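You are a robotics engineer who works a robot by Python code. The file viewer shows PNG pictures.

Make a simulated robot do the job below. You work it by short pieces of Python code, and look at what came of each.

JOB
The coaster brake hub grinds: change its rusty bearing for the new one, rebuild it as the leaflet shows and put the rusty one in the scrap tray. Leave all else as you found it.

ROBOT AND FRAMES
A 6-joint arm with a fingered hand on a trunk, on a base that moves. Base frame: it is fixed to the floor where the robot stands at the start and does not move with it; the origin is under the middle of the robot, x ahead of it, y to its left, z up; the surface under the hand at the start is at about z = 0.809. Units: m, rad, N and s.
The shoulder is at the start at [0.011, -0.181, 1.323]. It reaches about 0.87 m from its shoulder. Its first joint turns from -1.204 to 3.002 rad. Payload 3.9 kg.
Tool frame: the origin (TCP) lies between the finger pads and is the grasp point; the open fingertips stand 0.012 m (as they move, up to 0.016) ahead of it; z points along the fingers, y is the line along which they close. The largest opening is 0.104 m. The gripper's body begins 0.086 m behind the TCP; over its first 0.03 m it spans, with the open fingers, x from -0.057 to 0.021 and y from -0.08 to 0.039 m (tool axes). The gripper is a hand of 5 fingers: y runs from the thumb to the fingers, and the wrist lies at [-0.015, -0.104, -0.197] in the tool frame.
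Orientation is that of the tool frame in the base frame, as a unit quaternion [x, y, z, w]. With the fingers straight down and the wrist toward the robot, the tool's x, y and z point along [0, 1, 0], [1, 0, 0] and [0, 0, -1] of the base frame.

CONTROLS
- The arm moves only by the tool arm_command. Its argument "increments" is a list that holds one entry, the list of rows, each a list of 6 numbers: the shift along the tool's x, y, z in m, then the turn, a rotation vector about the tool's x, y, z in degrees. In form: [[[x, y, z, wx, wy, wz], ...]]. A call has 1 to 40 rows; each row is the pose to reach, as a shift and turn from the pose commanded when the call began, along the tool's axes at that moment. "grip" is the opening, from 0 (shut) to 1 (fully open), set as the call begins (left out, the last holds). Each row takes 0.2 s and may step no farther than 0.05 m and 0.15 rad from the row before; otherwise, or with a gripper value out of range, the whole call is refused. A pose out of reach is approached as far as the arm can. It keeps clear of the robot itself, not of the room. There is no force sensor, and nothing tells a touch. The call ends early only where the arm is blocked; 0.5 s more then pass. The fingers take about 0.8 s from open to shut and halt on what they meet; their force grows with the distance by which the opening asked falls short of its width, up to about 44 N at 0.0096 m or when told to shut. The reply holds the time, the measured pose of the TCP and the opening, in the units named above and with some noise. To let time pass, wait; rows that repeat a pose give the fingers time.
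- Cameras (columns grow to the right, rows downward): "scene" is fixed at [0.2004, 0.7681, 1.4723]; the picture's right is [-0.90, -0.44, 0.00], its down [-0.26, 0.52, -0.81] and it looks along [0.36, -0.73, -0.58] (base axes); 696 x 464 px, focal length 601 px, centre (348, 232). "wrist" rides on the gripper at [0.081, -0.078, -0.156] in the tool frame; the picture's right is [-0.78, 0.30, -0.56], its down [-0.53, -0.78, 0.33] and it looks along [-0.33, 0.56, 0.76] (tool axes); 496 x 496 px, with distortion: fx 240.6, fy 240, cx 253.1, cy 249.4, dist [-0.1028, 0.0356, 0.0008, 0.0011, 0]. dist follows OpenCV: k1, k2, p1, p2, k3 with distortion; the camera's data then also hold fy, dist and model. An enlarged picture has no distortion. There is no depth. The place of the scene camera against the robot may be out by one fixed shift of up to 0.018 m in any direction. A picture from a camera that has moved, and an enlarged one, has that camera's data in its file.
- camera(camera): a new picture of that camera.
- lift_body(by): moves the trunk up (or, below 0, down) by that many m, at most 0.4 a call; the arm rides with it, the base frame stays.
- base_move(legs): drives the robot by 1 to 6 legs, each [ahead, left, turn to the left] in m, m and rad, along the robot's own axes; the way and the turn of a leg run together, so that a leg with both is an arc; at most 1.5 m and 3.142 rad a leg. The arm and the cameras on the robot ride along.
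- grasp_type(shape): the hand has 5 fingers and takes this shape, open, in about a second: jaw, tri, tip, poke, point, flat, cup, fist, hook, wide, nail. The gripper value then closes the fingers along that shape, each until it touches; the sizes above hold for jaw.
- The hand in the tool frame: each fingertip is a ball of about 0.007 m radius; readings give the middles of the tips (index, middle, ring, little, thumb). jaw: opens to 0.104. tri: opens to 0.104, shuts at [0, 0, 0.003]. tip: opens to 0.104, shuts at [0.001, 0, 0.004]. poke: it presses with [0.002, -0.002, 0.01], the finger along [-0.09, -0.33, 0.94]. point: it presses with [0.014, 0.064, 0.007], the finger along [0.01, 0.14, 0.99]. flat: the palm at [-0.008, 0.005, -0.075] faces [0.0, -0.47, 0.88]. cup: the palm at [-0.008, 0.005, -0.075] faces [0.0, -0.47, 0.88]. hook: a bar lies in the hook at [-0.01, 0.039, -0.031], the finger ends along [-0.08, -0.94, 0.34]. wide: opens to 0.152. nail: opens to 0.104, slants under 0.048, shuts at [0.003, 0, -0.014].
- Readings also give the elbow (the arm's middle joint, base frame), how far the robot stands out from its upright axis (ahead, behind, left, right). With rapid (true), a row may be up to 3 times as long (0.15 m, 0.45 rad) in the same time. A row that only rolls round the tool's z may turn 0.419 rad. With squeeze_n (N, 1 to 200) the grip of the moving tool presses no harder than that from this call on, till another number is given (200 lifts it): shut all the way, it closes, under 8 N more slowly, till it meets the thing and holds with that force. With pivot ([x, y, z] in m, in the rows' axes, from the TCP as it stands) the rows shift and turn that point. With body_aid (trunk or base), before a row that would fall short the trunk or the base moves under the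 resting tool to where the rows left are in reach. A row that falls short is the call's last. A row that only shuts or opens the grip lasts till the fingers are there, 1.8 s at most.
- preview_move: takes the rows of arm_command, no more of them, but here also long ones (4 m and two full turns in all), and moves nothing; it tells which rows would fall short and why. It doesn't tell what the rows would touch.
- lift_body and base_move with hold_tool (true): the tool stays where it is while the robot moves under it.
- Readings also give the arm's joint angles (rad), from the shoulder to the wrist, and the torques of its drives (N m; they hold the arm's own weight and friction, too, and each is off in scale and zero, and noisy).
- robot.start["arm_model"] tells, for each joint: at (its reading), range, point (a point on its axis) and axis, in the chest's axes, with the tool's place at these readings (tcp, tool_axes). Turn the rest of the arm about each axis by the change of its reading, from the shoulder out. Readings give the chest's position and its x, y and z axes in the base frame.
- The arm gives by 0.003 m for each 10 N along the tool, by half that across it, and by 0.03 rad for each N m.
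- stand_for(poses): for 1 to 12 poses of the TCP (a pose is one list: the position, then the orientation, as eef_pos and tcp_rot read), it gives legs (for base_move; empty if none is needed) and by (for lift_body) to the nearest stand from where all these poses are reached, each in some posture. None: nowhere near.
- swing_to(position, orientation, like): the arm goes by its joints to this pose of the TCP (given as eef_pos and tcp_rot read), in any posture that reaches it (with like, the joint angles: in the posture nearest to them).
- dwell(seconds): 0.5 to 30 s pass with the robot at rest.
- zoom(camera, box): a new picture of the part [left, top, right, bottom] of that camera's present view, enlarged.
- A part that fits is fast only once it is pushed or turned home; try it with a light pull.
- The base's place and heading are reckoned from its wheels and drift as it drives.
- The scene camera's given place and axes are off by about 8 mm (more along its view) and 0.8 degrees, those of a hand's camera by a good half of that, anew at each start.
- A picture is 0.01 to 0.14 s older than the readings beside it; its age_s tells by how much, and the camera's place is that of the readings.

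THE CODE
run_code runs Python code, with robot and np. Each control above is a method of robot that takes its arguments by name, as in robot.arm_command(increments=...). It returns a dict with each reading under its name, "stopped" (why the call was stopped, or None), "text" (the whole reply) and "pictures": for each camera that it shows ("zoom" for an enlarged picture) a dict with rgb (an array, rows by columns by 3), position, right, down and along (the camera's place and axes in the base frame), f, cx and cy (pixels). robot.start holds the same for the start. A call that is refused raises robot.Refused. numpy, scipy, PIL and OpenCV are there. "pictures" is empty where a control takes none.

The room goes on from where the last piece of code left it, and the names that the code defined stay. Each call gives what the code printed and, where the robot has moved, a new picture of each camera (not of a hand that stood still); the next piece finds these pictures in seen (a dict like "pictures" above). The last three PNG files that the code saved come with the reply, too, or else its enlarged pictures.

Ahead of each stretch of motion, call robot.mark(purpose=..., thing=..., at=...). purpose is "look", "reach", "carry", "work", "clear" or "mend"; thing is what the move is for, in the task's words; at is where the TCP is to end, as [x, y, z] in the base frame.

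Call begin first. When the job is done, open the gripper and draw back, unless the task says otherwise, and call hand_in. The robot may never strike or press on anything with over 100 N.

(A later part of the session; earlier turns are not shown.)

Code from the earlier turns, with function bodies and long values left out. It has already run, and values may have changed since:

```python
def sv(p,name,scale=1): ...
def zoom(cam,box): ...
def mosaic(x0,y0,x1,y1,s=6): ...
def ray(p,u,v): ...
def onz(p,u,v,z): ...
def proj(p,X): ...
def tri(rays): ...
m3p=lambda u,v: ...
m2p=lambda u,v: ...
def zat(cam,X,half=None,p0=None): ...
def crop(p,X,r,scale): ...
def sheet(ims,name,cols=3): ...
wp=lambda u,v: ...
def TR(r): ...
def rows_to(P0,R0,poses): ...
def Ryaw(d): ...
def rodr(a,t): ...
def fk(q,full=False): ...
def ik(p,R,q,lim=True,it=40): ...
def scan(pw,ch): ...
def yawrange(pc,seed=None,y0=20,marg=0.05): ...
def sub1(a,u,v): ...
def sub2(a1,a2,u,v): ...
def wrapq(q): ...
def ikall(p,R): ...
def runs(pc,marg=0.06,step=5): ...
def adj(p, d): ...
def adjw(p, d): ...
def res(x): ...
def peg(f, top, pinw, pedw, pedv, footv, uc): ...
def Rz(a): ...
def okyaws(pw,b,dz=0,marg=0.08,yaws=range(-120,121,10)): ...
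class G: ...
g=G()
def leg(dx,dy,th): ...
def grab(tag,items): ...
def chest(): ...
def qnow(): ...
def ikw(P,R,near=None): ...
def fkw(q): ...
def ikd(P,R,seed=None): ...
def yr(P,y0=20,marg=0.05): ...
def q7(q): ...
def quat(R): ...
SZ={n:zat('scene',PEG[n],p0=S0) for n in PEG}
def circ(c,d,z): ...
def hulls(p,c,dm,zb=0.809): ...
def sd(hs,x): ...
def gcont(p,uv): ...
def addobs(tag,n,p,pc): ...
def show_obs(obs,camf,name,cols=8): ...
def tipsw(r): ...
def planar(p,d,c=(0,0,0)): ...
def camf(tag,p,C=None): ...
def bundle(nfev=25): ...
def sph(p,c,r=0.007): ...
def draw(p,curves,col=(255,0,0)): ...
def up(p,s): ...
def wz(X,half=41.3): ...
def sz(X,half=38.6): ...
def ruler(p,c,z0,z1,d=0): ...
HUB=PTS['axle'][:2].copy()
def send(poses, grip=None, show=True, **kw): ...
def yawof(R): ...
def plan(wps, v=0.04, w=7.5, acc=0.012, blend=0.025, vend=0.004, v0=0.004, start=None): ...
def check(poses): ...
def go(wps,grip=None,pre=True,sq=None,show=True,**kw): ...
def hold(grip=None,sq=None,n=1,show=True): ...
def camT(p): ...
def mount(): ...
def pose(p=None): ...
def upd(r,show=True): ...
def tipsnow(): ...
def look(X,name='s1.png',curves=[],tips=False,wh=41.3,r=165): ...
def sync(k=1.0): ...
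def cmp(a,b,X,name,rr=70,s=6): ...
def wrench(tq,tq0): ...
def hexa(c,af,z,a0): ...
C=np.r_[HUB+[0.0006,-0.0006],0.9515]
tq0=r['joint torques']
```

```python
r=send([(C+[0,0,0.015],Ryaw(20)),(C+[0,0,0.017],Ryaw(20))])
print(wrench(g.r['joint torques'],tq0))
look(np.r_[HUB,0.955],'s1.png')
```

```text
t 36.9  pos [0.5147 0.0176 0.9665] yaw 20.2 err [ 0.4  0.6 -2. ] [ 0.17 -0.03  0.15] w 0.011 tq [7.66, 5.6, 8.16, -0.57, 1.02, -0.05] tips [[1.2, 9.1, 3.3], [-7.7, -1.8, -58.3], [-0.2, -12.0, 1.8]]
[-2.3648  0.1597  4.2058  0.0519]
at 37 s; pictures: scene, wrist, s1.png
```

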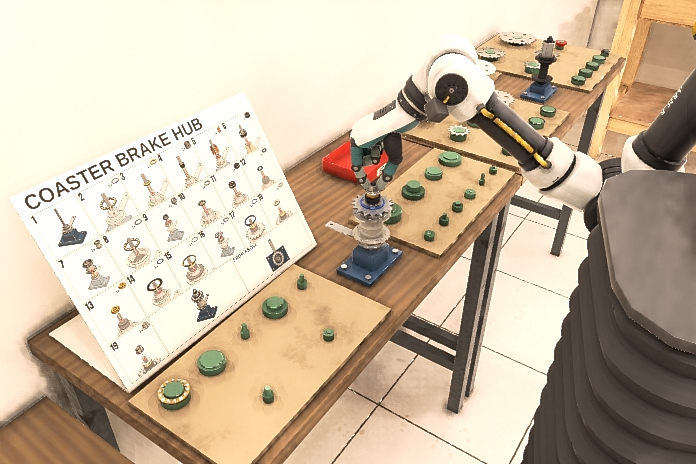

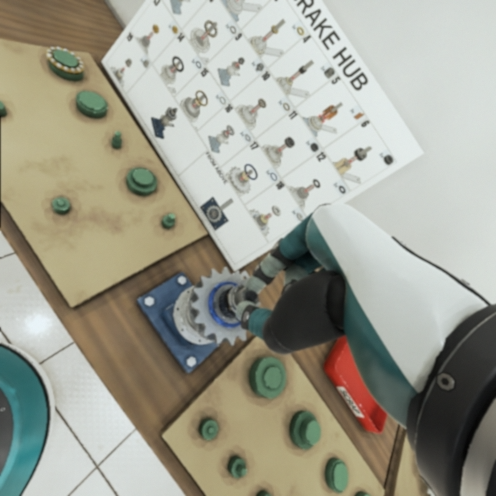

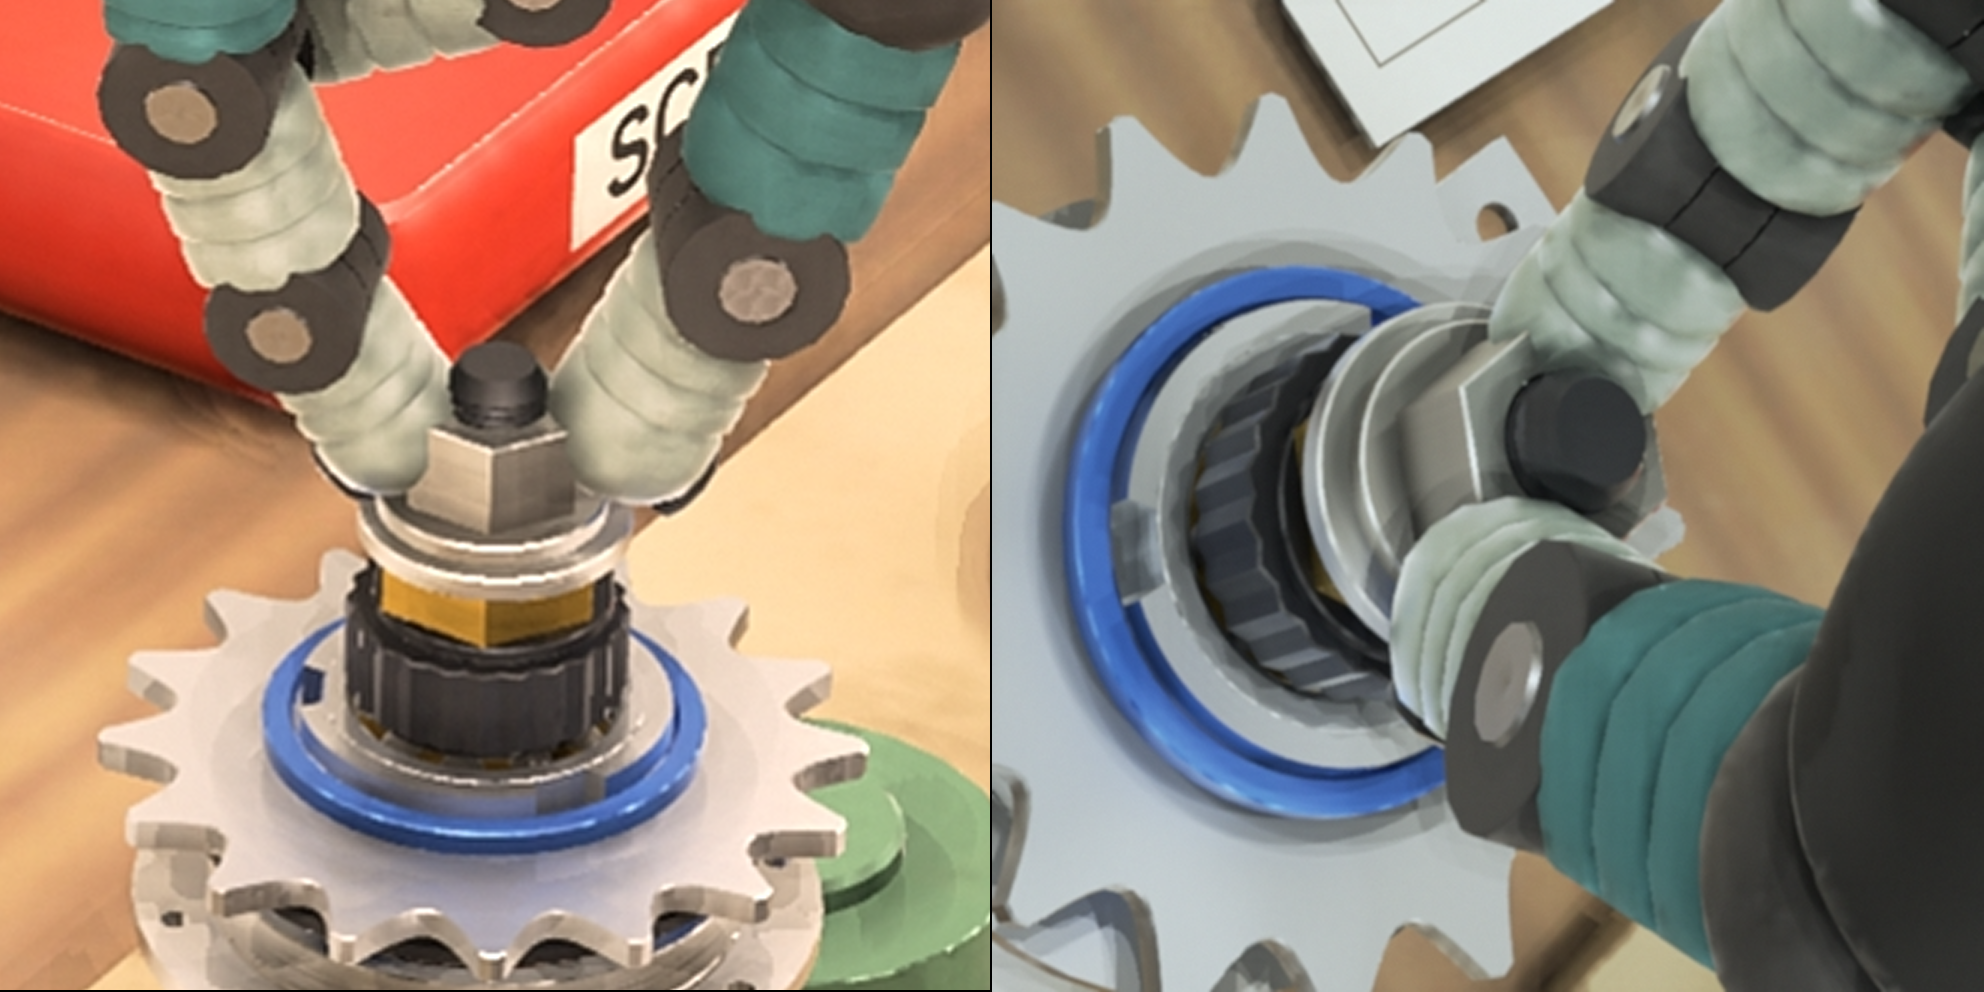

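```python
robot.mark(purpose='reach',thing='axle nut',at=[*HUB,0.963])
C=np.r_[HUB+[0.0006,-0.0008],0.9615]
r=send([(g.P,g.R),(C+[0,0,0.004],Ryaw(20)),(C+[0,0,0.002],Ryaw(20))],grip=0.2);tq0=r['joint torques']
r=send([(C,Ryaw(20))]*8,grip=0.0,squeeze_n=200)
print(wrench(g.r['joint torques'],tq0))
look(np.r_[HUB,0.96],'s1.png')
```

```text
t 38.8  pos [0.5119 0.0166 0.9635] yaw 20.1 err [-2.4 -0.1  0. ] [0.18 0.02 0.13] w 0.0231 tq [6.96, 3.72, 6.61, -0.51, 0.94, -0.03] tips [[0.1, 16.5, 3.4], [-9.2, -4.3, -49.0], [0.3, -18.1, 2.2]]
t 40.9  pos [0.5137 0.0176 0.9648] yaw 20.2 err [-0.6  0.8  3.3] [ 0.28 -0.27  0.21] w 0.0114 tq [5.2, 4.6, 5.59, -0.41, 0.39, -0.04] tips [[0.8, 11.0, 3.7], [-8.8, -2.8, -51.8], [-0.1, -12.5, 1.9]]
[-1.3647 -0.2511 -2.6653 -0.0242]
at 41 s; pictures: scene, wrist, s1.png
```

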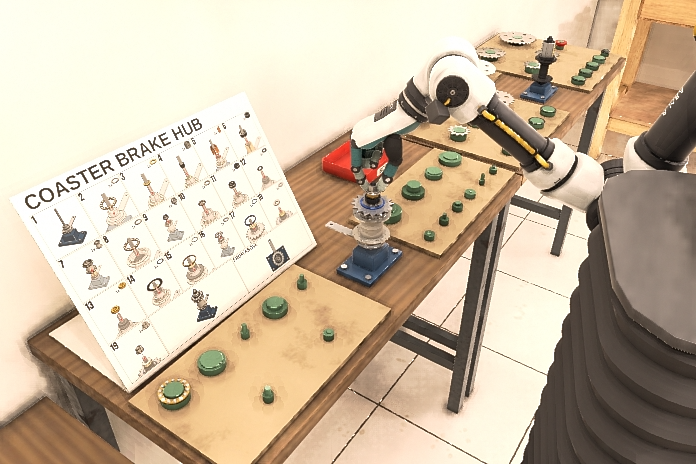

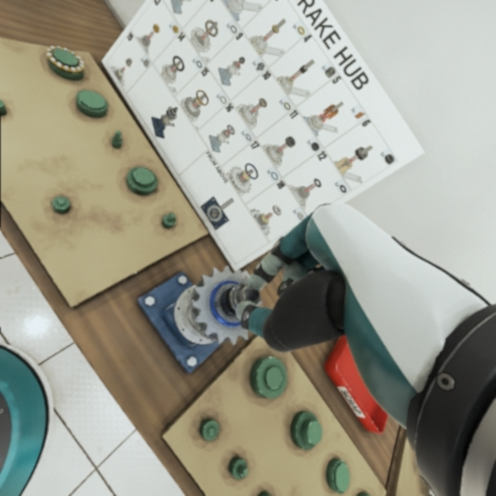

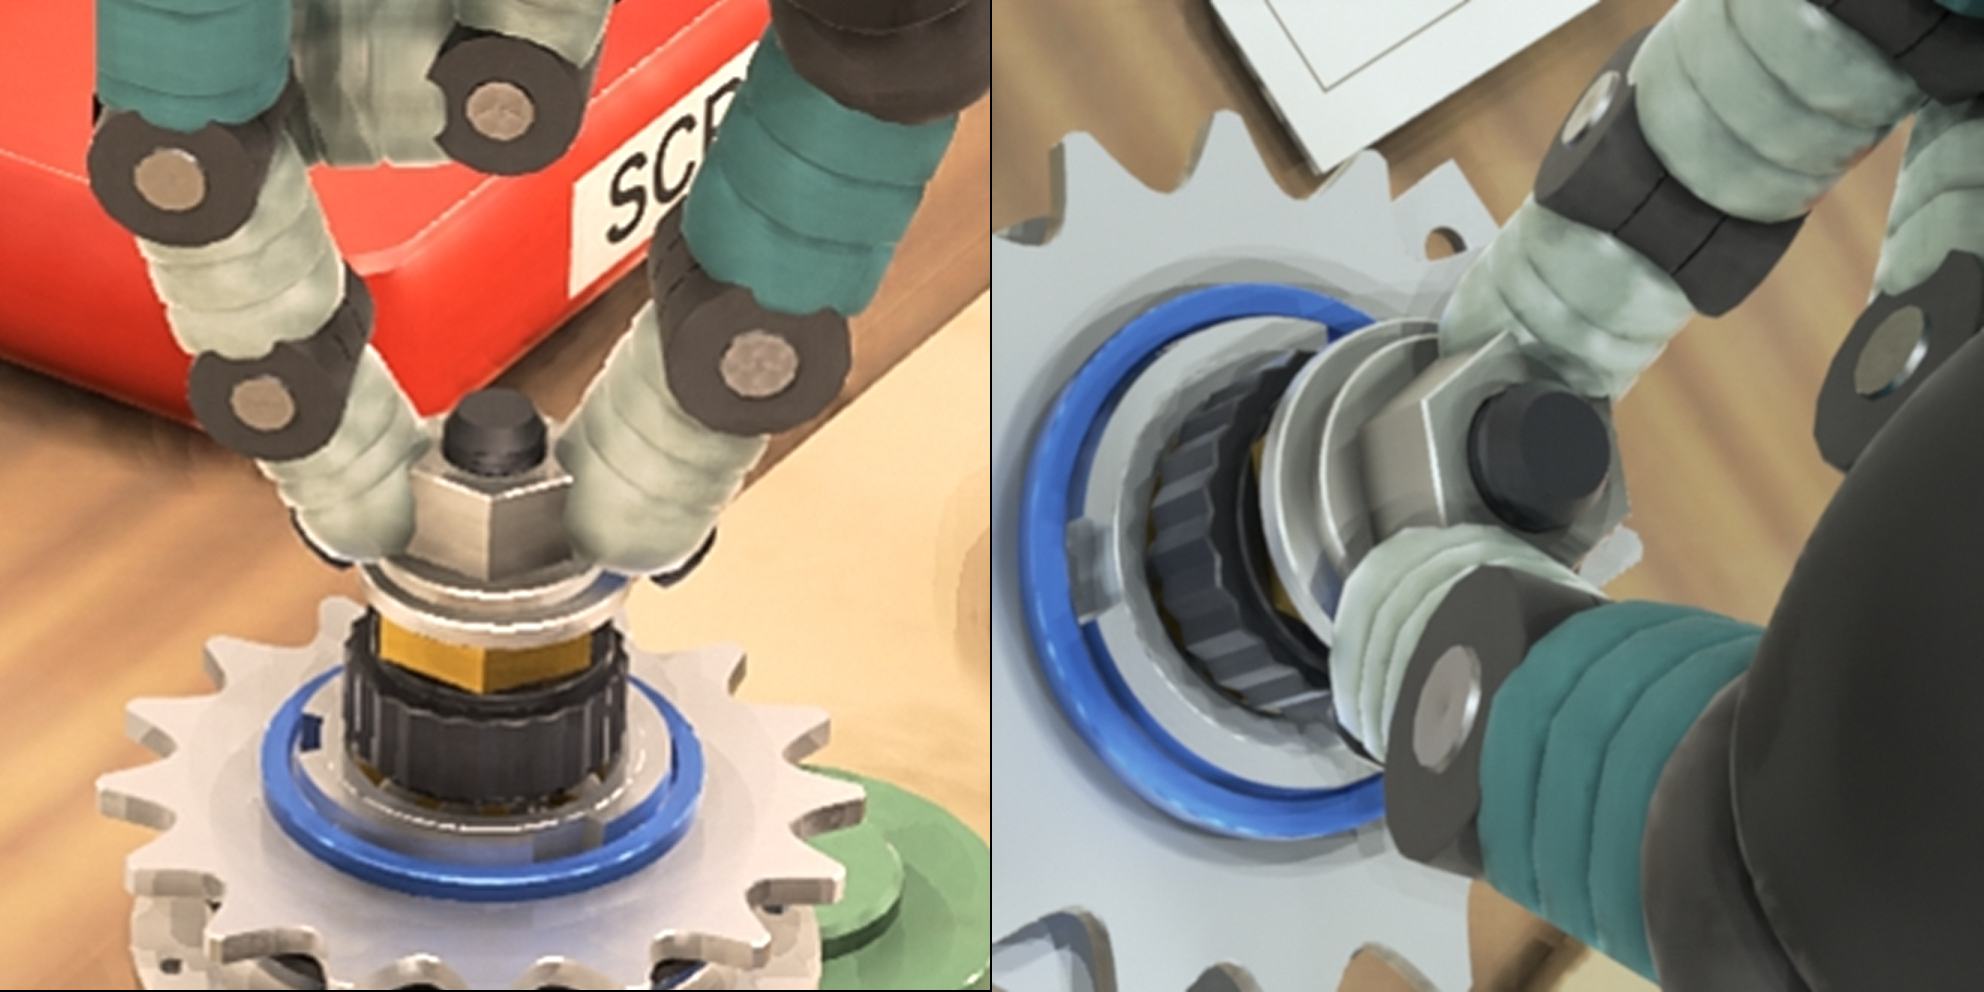

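```python
robot.mark(purpose='work',thing='axle nut',at=C.tolist())
r=send([(C,Ryaw(25)),(C,Ryaw(30))]);print(wrench(g.r['joint torques'],tq0))
look(np.r_[HUB,0.96],'s1.png')
```

```text
t 41.9  pos [0.5127 0.0185 0.9655] yaw 30.1 err [-1.6  1.8  4. ] [ 0.5  -0.36  0.14] w 0.0084 tq [5.59, 6.76, 4.58, -0.82, 0.73, -0.15] tips [[0.6, 10.4, 4.2], [-8.4, -2.9, -53.3], [-0.6, -12.2, 3.2]]
[ 2.2187 -1.5543 -4.8647  0.0118]
at 42 s; pictures: scene, wrist, s1.png
```

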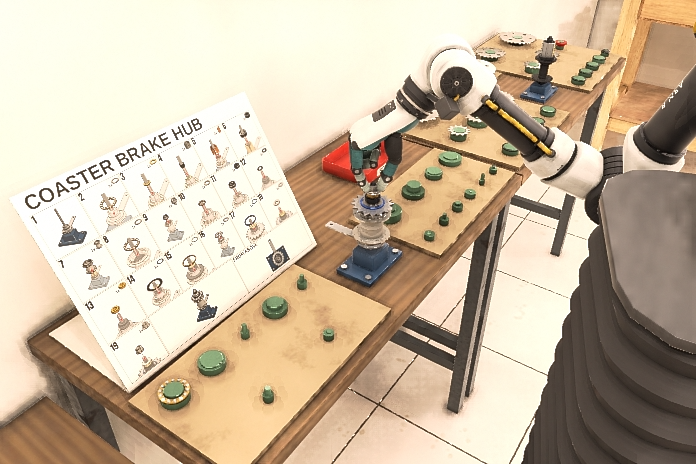

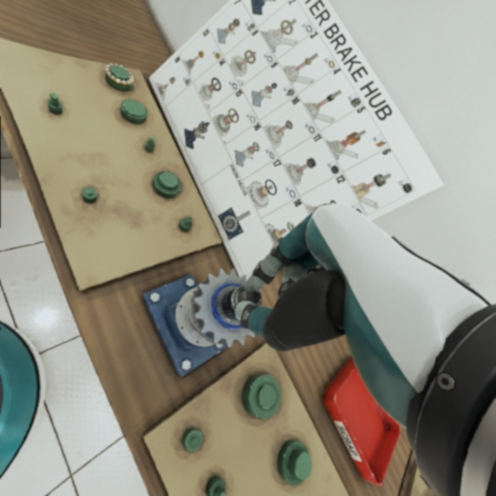

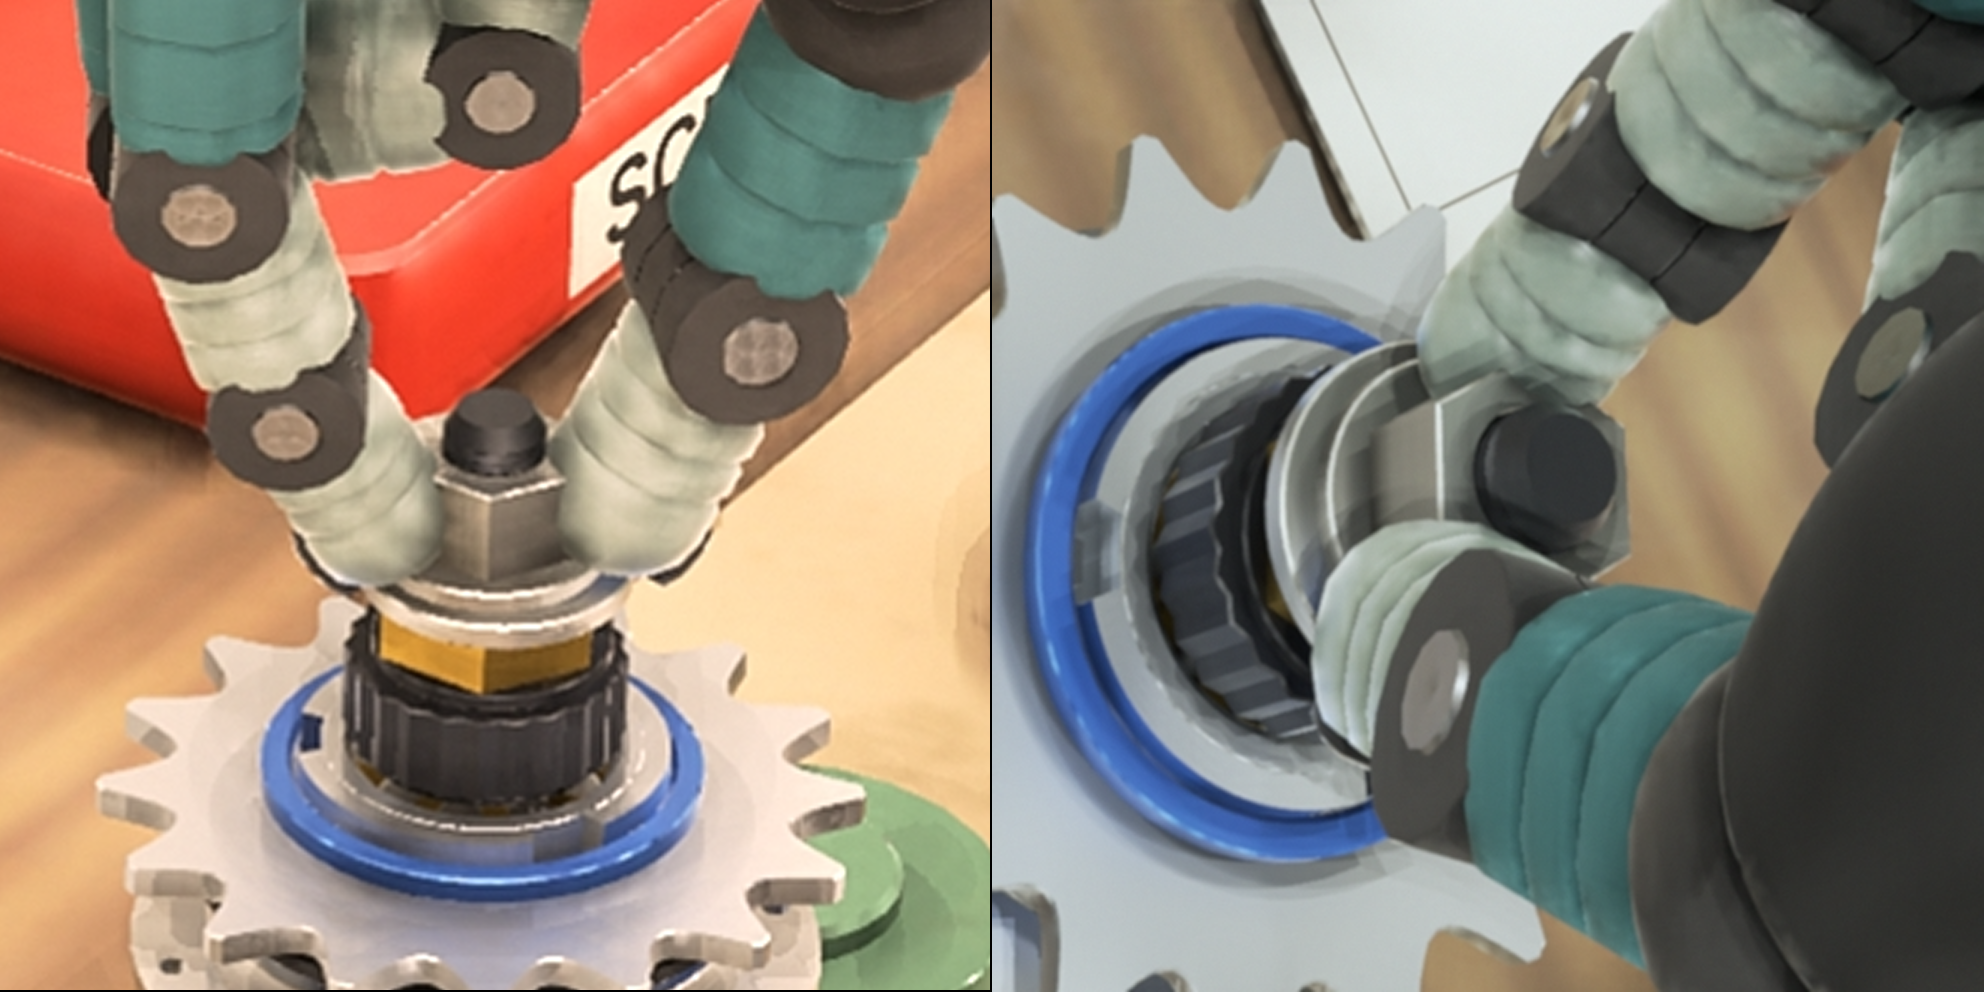

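```python
C2=C+np.r_[0.0012,-0.0015,0]
r=send([(C2,Ryaw(38)),(C2,Ryaw(46))]) if False else None
rows=[(C2,Ryaw(55)),(C2,Ryaw(55))]
r=send(rows,rapid=True);print(wrench(g.r['joint torques'],tq0))
look(np.r_[HUB,0.96],'s1.png')
```

```text
t 42.9  pos [0.5137 0.0171 0.9652] yaw 55.0 err [-1.8  1.9  3.7] [ 0.39 -0.15  0.02] w 0.0066 tq [5.9, 9.55, 4.35, -0.62, 0.37, -0.17] tips [[0.6, 10.4, 4.2], [-8.0, -2.8, -54.7], [6.1, -11.5, 2.6]]
[-0.9275 -1.7262 -2.6465  0.1189]
at 43 s; pictures: scene, wrist, s1.png
```

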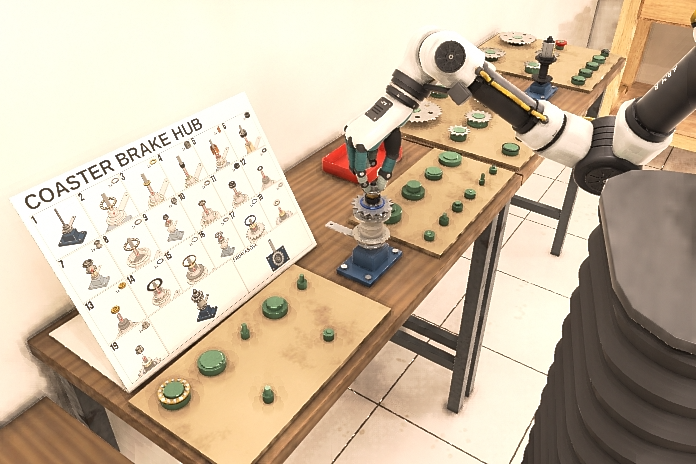

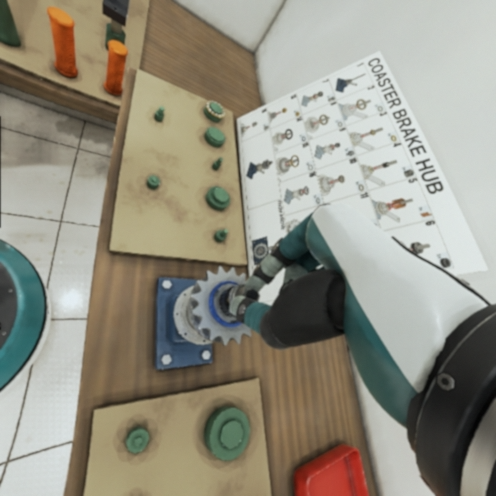

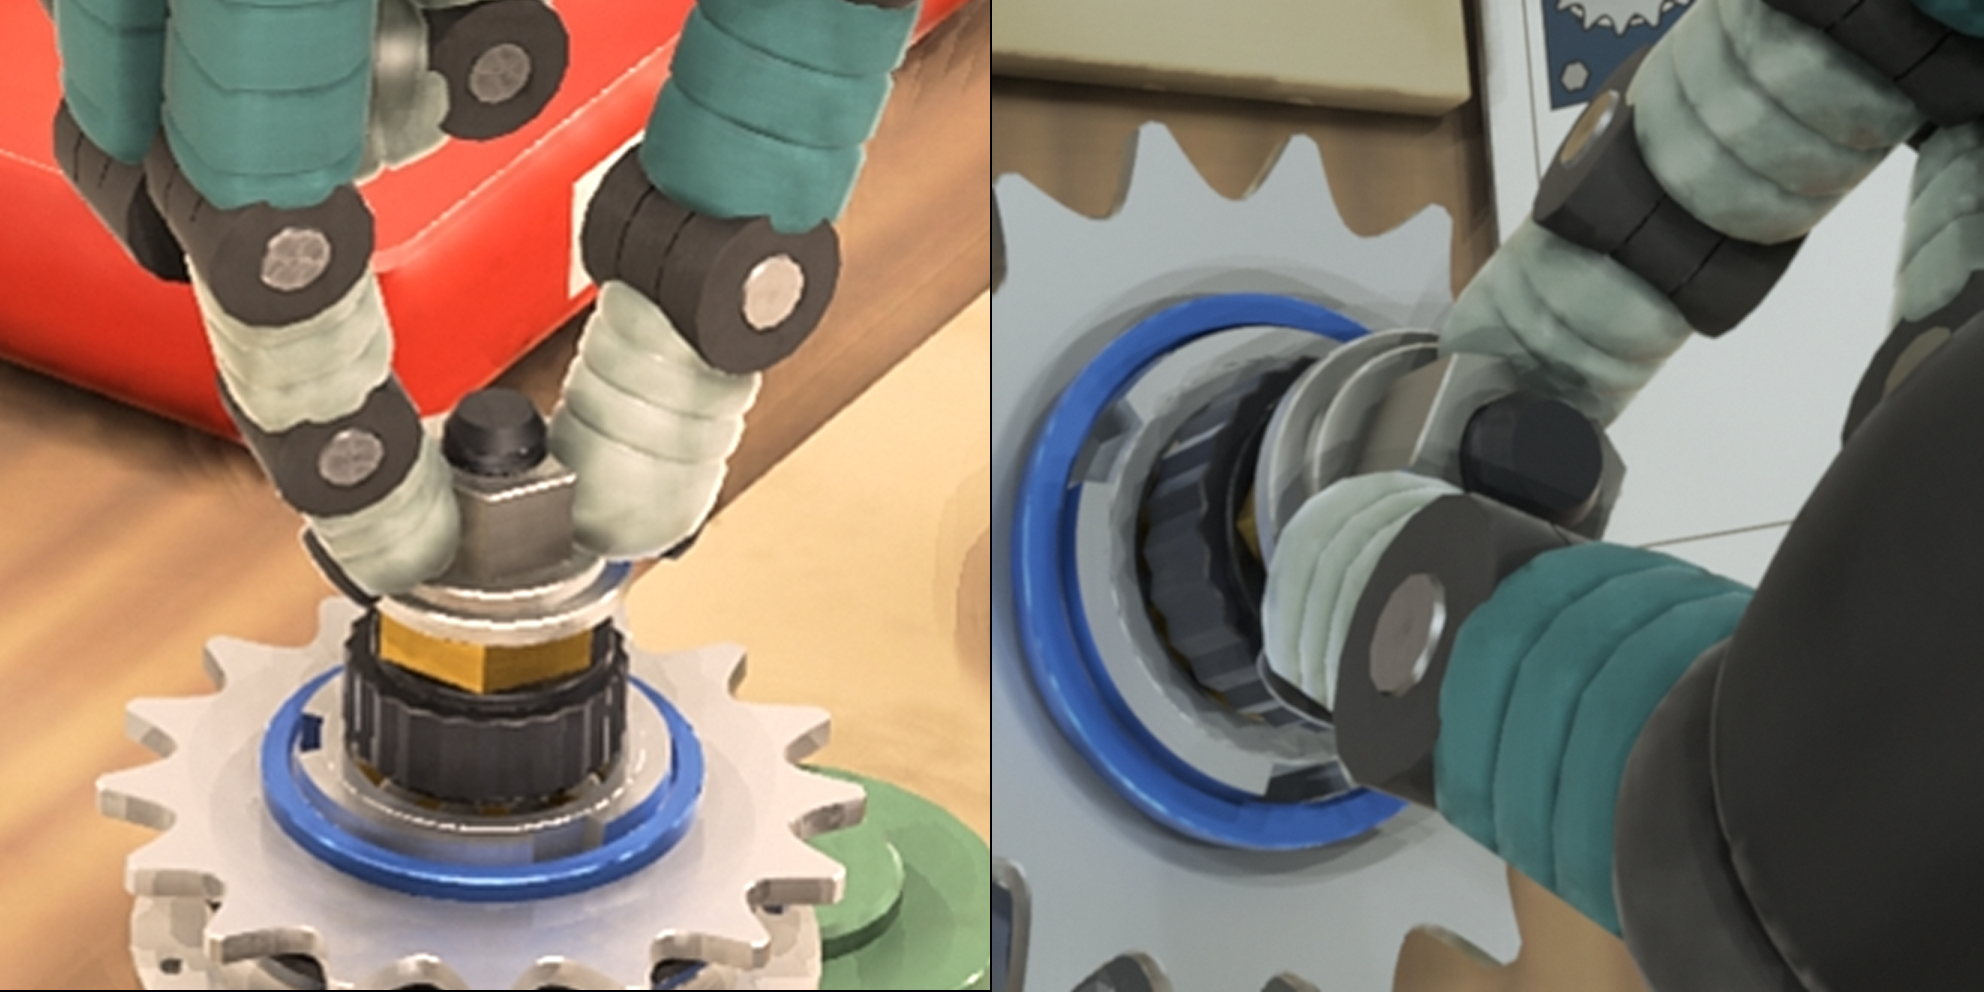

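```python
robot.mark(purpose='reach',thing='axle nut',at=[*HUB,0.955])
C=np.r_[HUB+[0.0006,-0.0008],0.9545]
ps=[(g.P+[0,0,0.002],g.R),(g.P+[0,0,0.003],Ryaw(50))]+plan([(*C,20)],w=12,start=[*(g.P+[0,0,0.003]),50])
r=send(ps,grip=0.36);tq0=r['joint torques']
r=hold(grip=0.0,sq=200)
print(wrench(g.r['joint torques'],tq0))
look(np.r_[HUB,0.955],'s1.png')
```

```text
t 45.0  pos [0.5129 0.0172 0.9553] yaw 20.0 err [-1.4  0.4  0.8] [ 0.08  0.24 -0.05] w 0.0394 tq [6.21, 4.22, 7.3, -0.56, 0.98, -0.05] tips [[0.4, 25.9, 4.0], [-8.9, -2.8, -48.0], [-0.4, -27.3, 3.3]]
t 46.7  pos [0.511  0.0153 0.9519] yaw 20.0 err [-3.3 -1.4 -2.6] [-0.07  0.23  0.05] w 0.0207 tq [10.61, 4.8, 10.97, -0.51, 3.26, 0.08] tips [[0.8, 16.6, 2.2], [-8.9, -2.6, -53.9], [0.5, -12.4, 1.7]]
[6.9883 2.6438 7.5366 0.0397]
at 47 s; pictures: scene, wrist, s1.png
```

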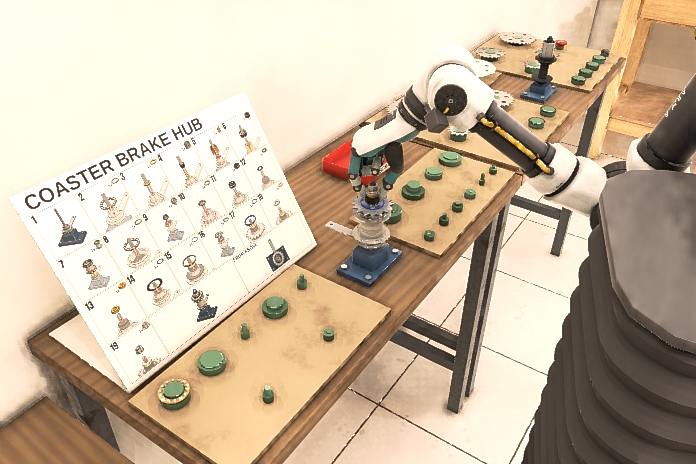

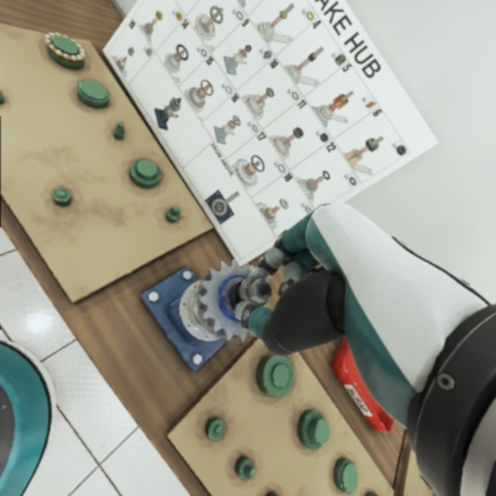

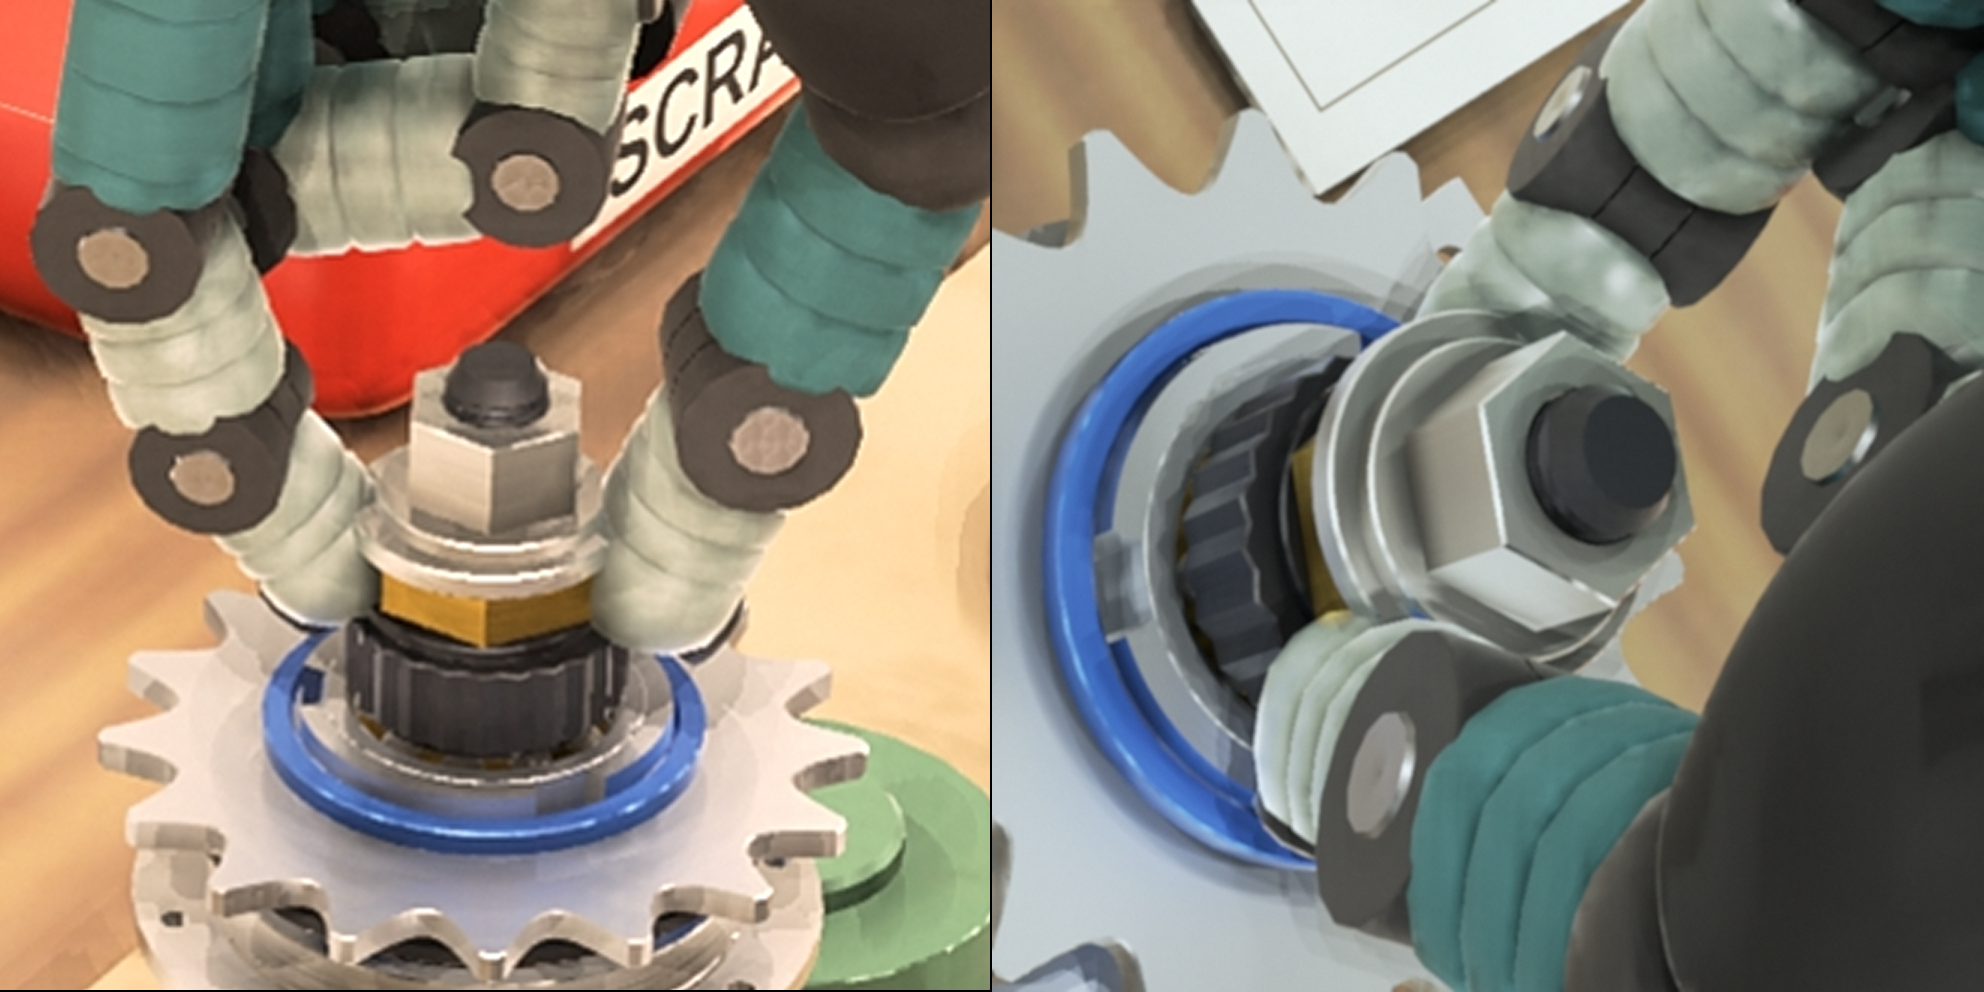

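```python
robot.mark(purpose='work',thing='axle nut',at=(C+[0,0,0.015]).tolist())
C=np.r_[HUB+[-0.001,-0.0008],0.9545]
for dz in ([0.004,0.008],[0.011],[0.014],[0.017]):
    r=send([(C+[0,0,d],Ryaw(20)) for d in dz]);F=wrench(g.r['joint torques'],tq0);print(F)
    if F[2]>33 or g.mP[2]>0.960:break
look(np.r_[HUB,0.96],'s1.png')
```

```text
t 47.6  pos [0.51   0.0161 0.9514] yaw 19.9 err [ -2.7  -0.6 -11.1] [-0.13  1.03 -0.07] w 0.0207 tq [14.34, 3.78, 15.71, -0.68, 4.69, 0.1] tips [[0.2, 16.8, 1.9], [-8.6, -1.7, -58.4], [0.9, -11.9, 1.0]]
[ 8.1046  3.618  18.9186  0.1766]
t 48.1  pos [0.5094 0.0157 0.9511] yaw 20.0 err [ -3.3  -1.  -14.4] [-0.09  1.34  0.01] w 0.0206 tq [15.78, 5.4, 16.64, -0.89, 5.15, 0.23] tips [[0.0, 17.9, 2.2], [-8.6, -1.7, -58.4], [0.9, -11.9, 1.0]]
[ 9.2901  3.5368 21.4484  0.0414]
t 48.8  pos [0.5086 0.0147 0.9528] yaw 20.1 err [ -4.2  -2.  -15.7] [-0.36  1.85  0.06] w 0.0212 tq [17.6, 5.01, 18.36, -1.26, 6.0, 0.17] tips [[-0.2, 21.2, 3.0], [-8.6, -1.7, -58.4], [0.7, -11.5, 1.7]]
[11.9662  2.878  25.5649  0.121 ]
t 49.4  pos [0.5075 0.0155 0.9553] yaw 20.1 err [ -5.2  -1.2 -16.2] [-0.49  2.11  0.07] w 0.0211 tq [18.16, 5.82, 19.33, -0.88, 6.12, 0.27] tips [[-0.2, 21.2, 3.0], [-8.6, -1.7, -58.4], [1.5, -9.8, 1.0]]
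[10.8246  4.5966 28.0845  0.1101]
at 49 s; pictures: scene, wrist, s1.png
```

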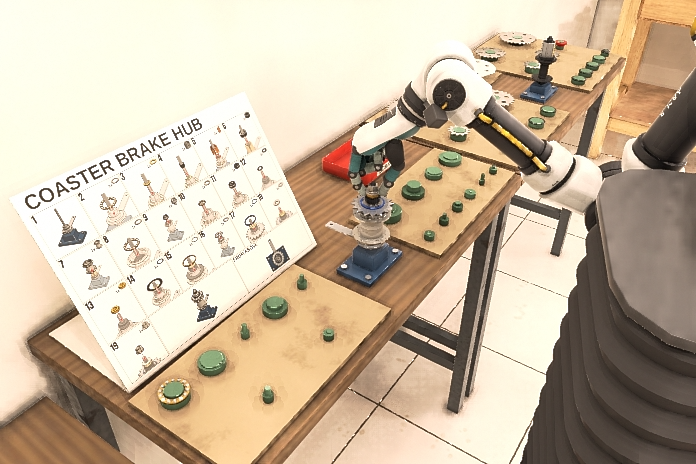

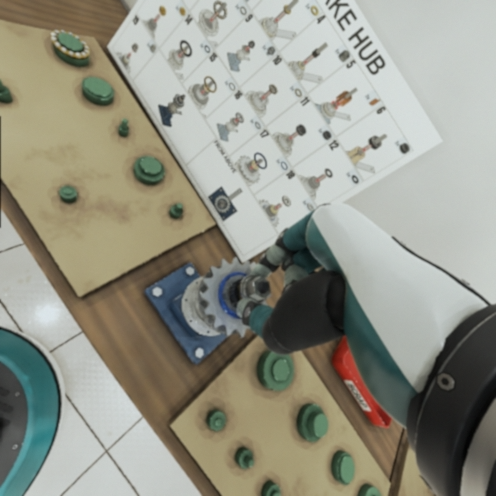

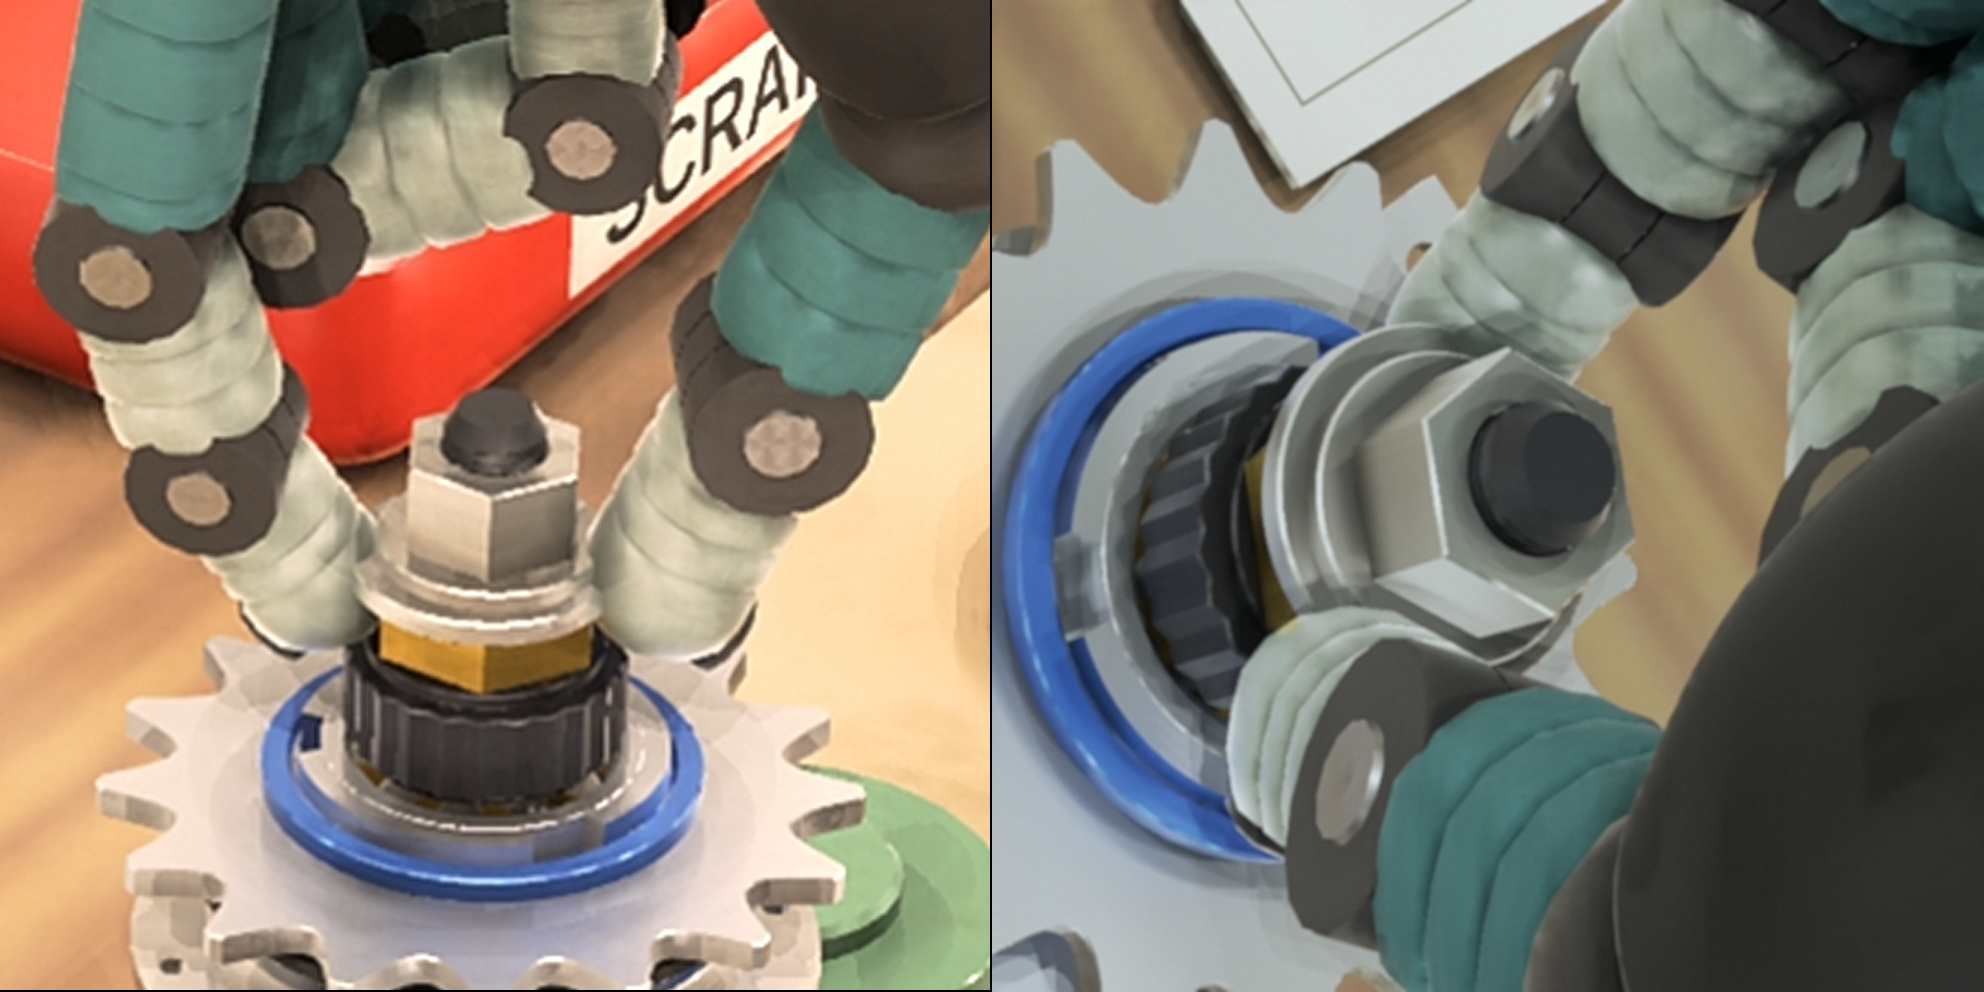

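```python
def avg_sz(X,n=4):
    ps=[sz(X) for _ in range(n)];p=dict(ps[0]);p['rgb']=np.mean([q['rgb'] for q in ps],0).astype(np.uint8);return p
X=np.r_[HUB,0.958]
a=crop(camf('S',SZ['hub']),X,50,8);b=crop(camf('S',avg_sz(X)),X,50,8)
sheet([a,b],'s1.png')
print(SZ['hub']['f'],g.la['f'])
```

```text
3604.9 3611.1
at 49 s; pictures: s1.png
```

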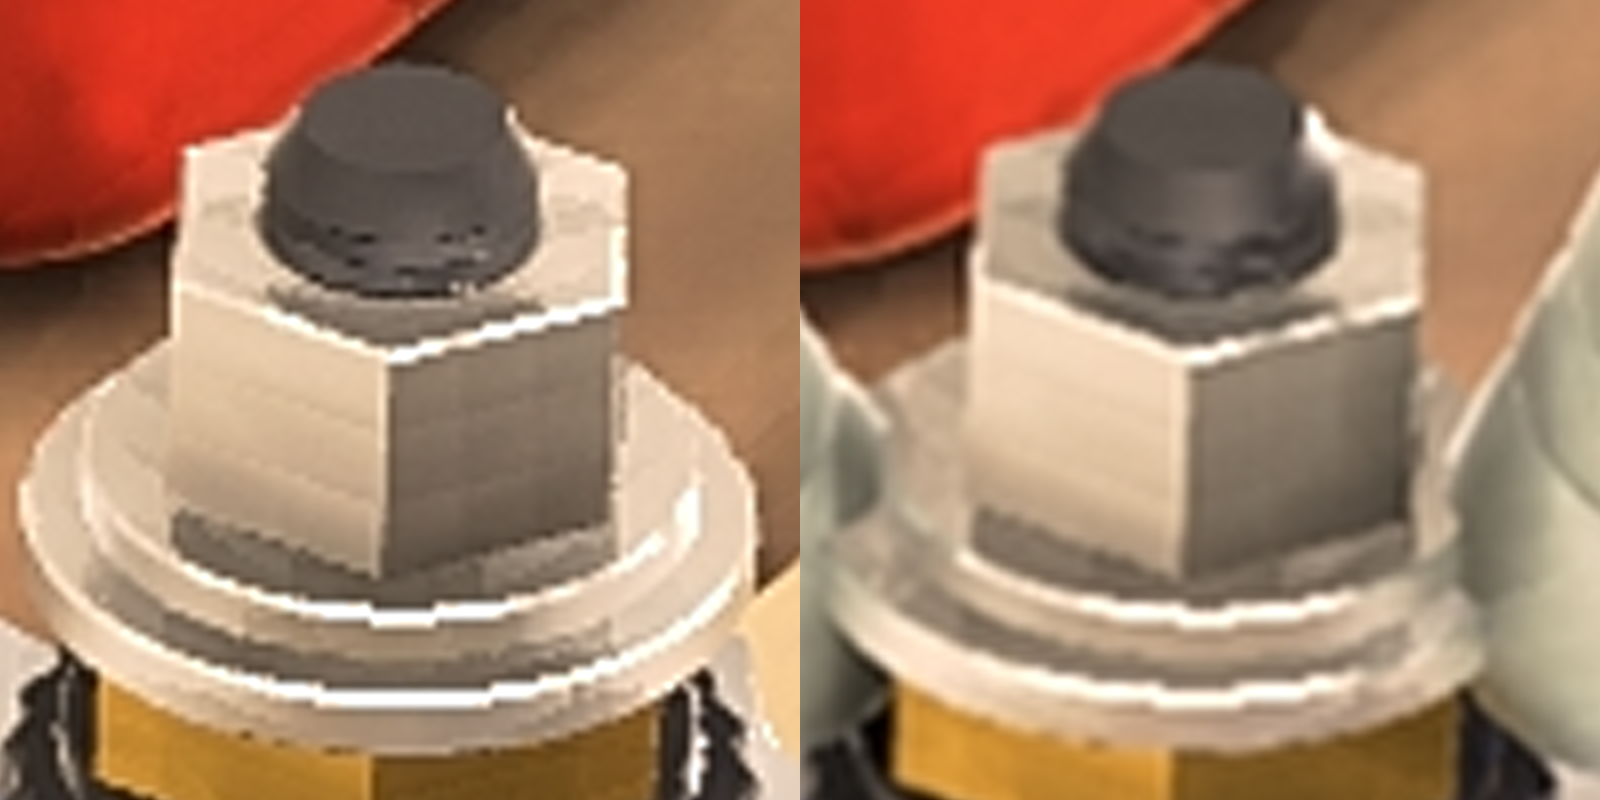

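```python
robot.mark(purpose='work',thing='axle nut',at=(C+[0,0,0.008]).tolist())
C3=np.r_[HUB+[-0.001,-0.0008],0.9545+0.010]
r=send([(C3+[0,0,0.003],Ryaw(20)),(C3,Ryaw(27)),(C3,Ryaw(35)),(C3,Ryaw(43)),(C3,Ryaw(50))]);F=wrench(g.r['joint torques'],tq0);print(F)
look(np.r_[HUB,0.96],'s1.png')
```

```text
t 50.8  pos [0.5108 0.0129 0.9648] yaw 49.7 err [-1.9 -3.8  0.3] [-0.22  0.05 -0.32] w 0.0168 tq [9.06, 1.52, 8.44, 2.26, 2.73, 0.22] tips [[0.7, 12.1, 0.4], [-8.6, -1.7, -58.4], [8.7, -5.8, -1.3]]
[ 2.7871 13.9298 -0.0081  0.162 ]
at 51 s; pictures: scene, wrist, s1.png
```

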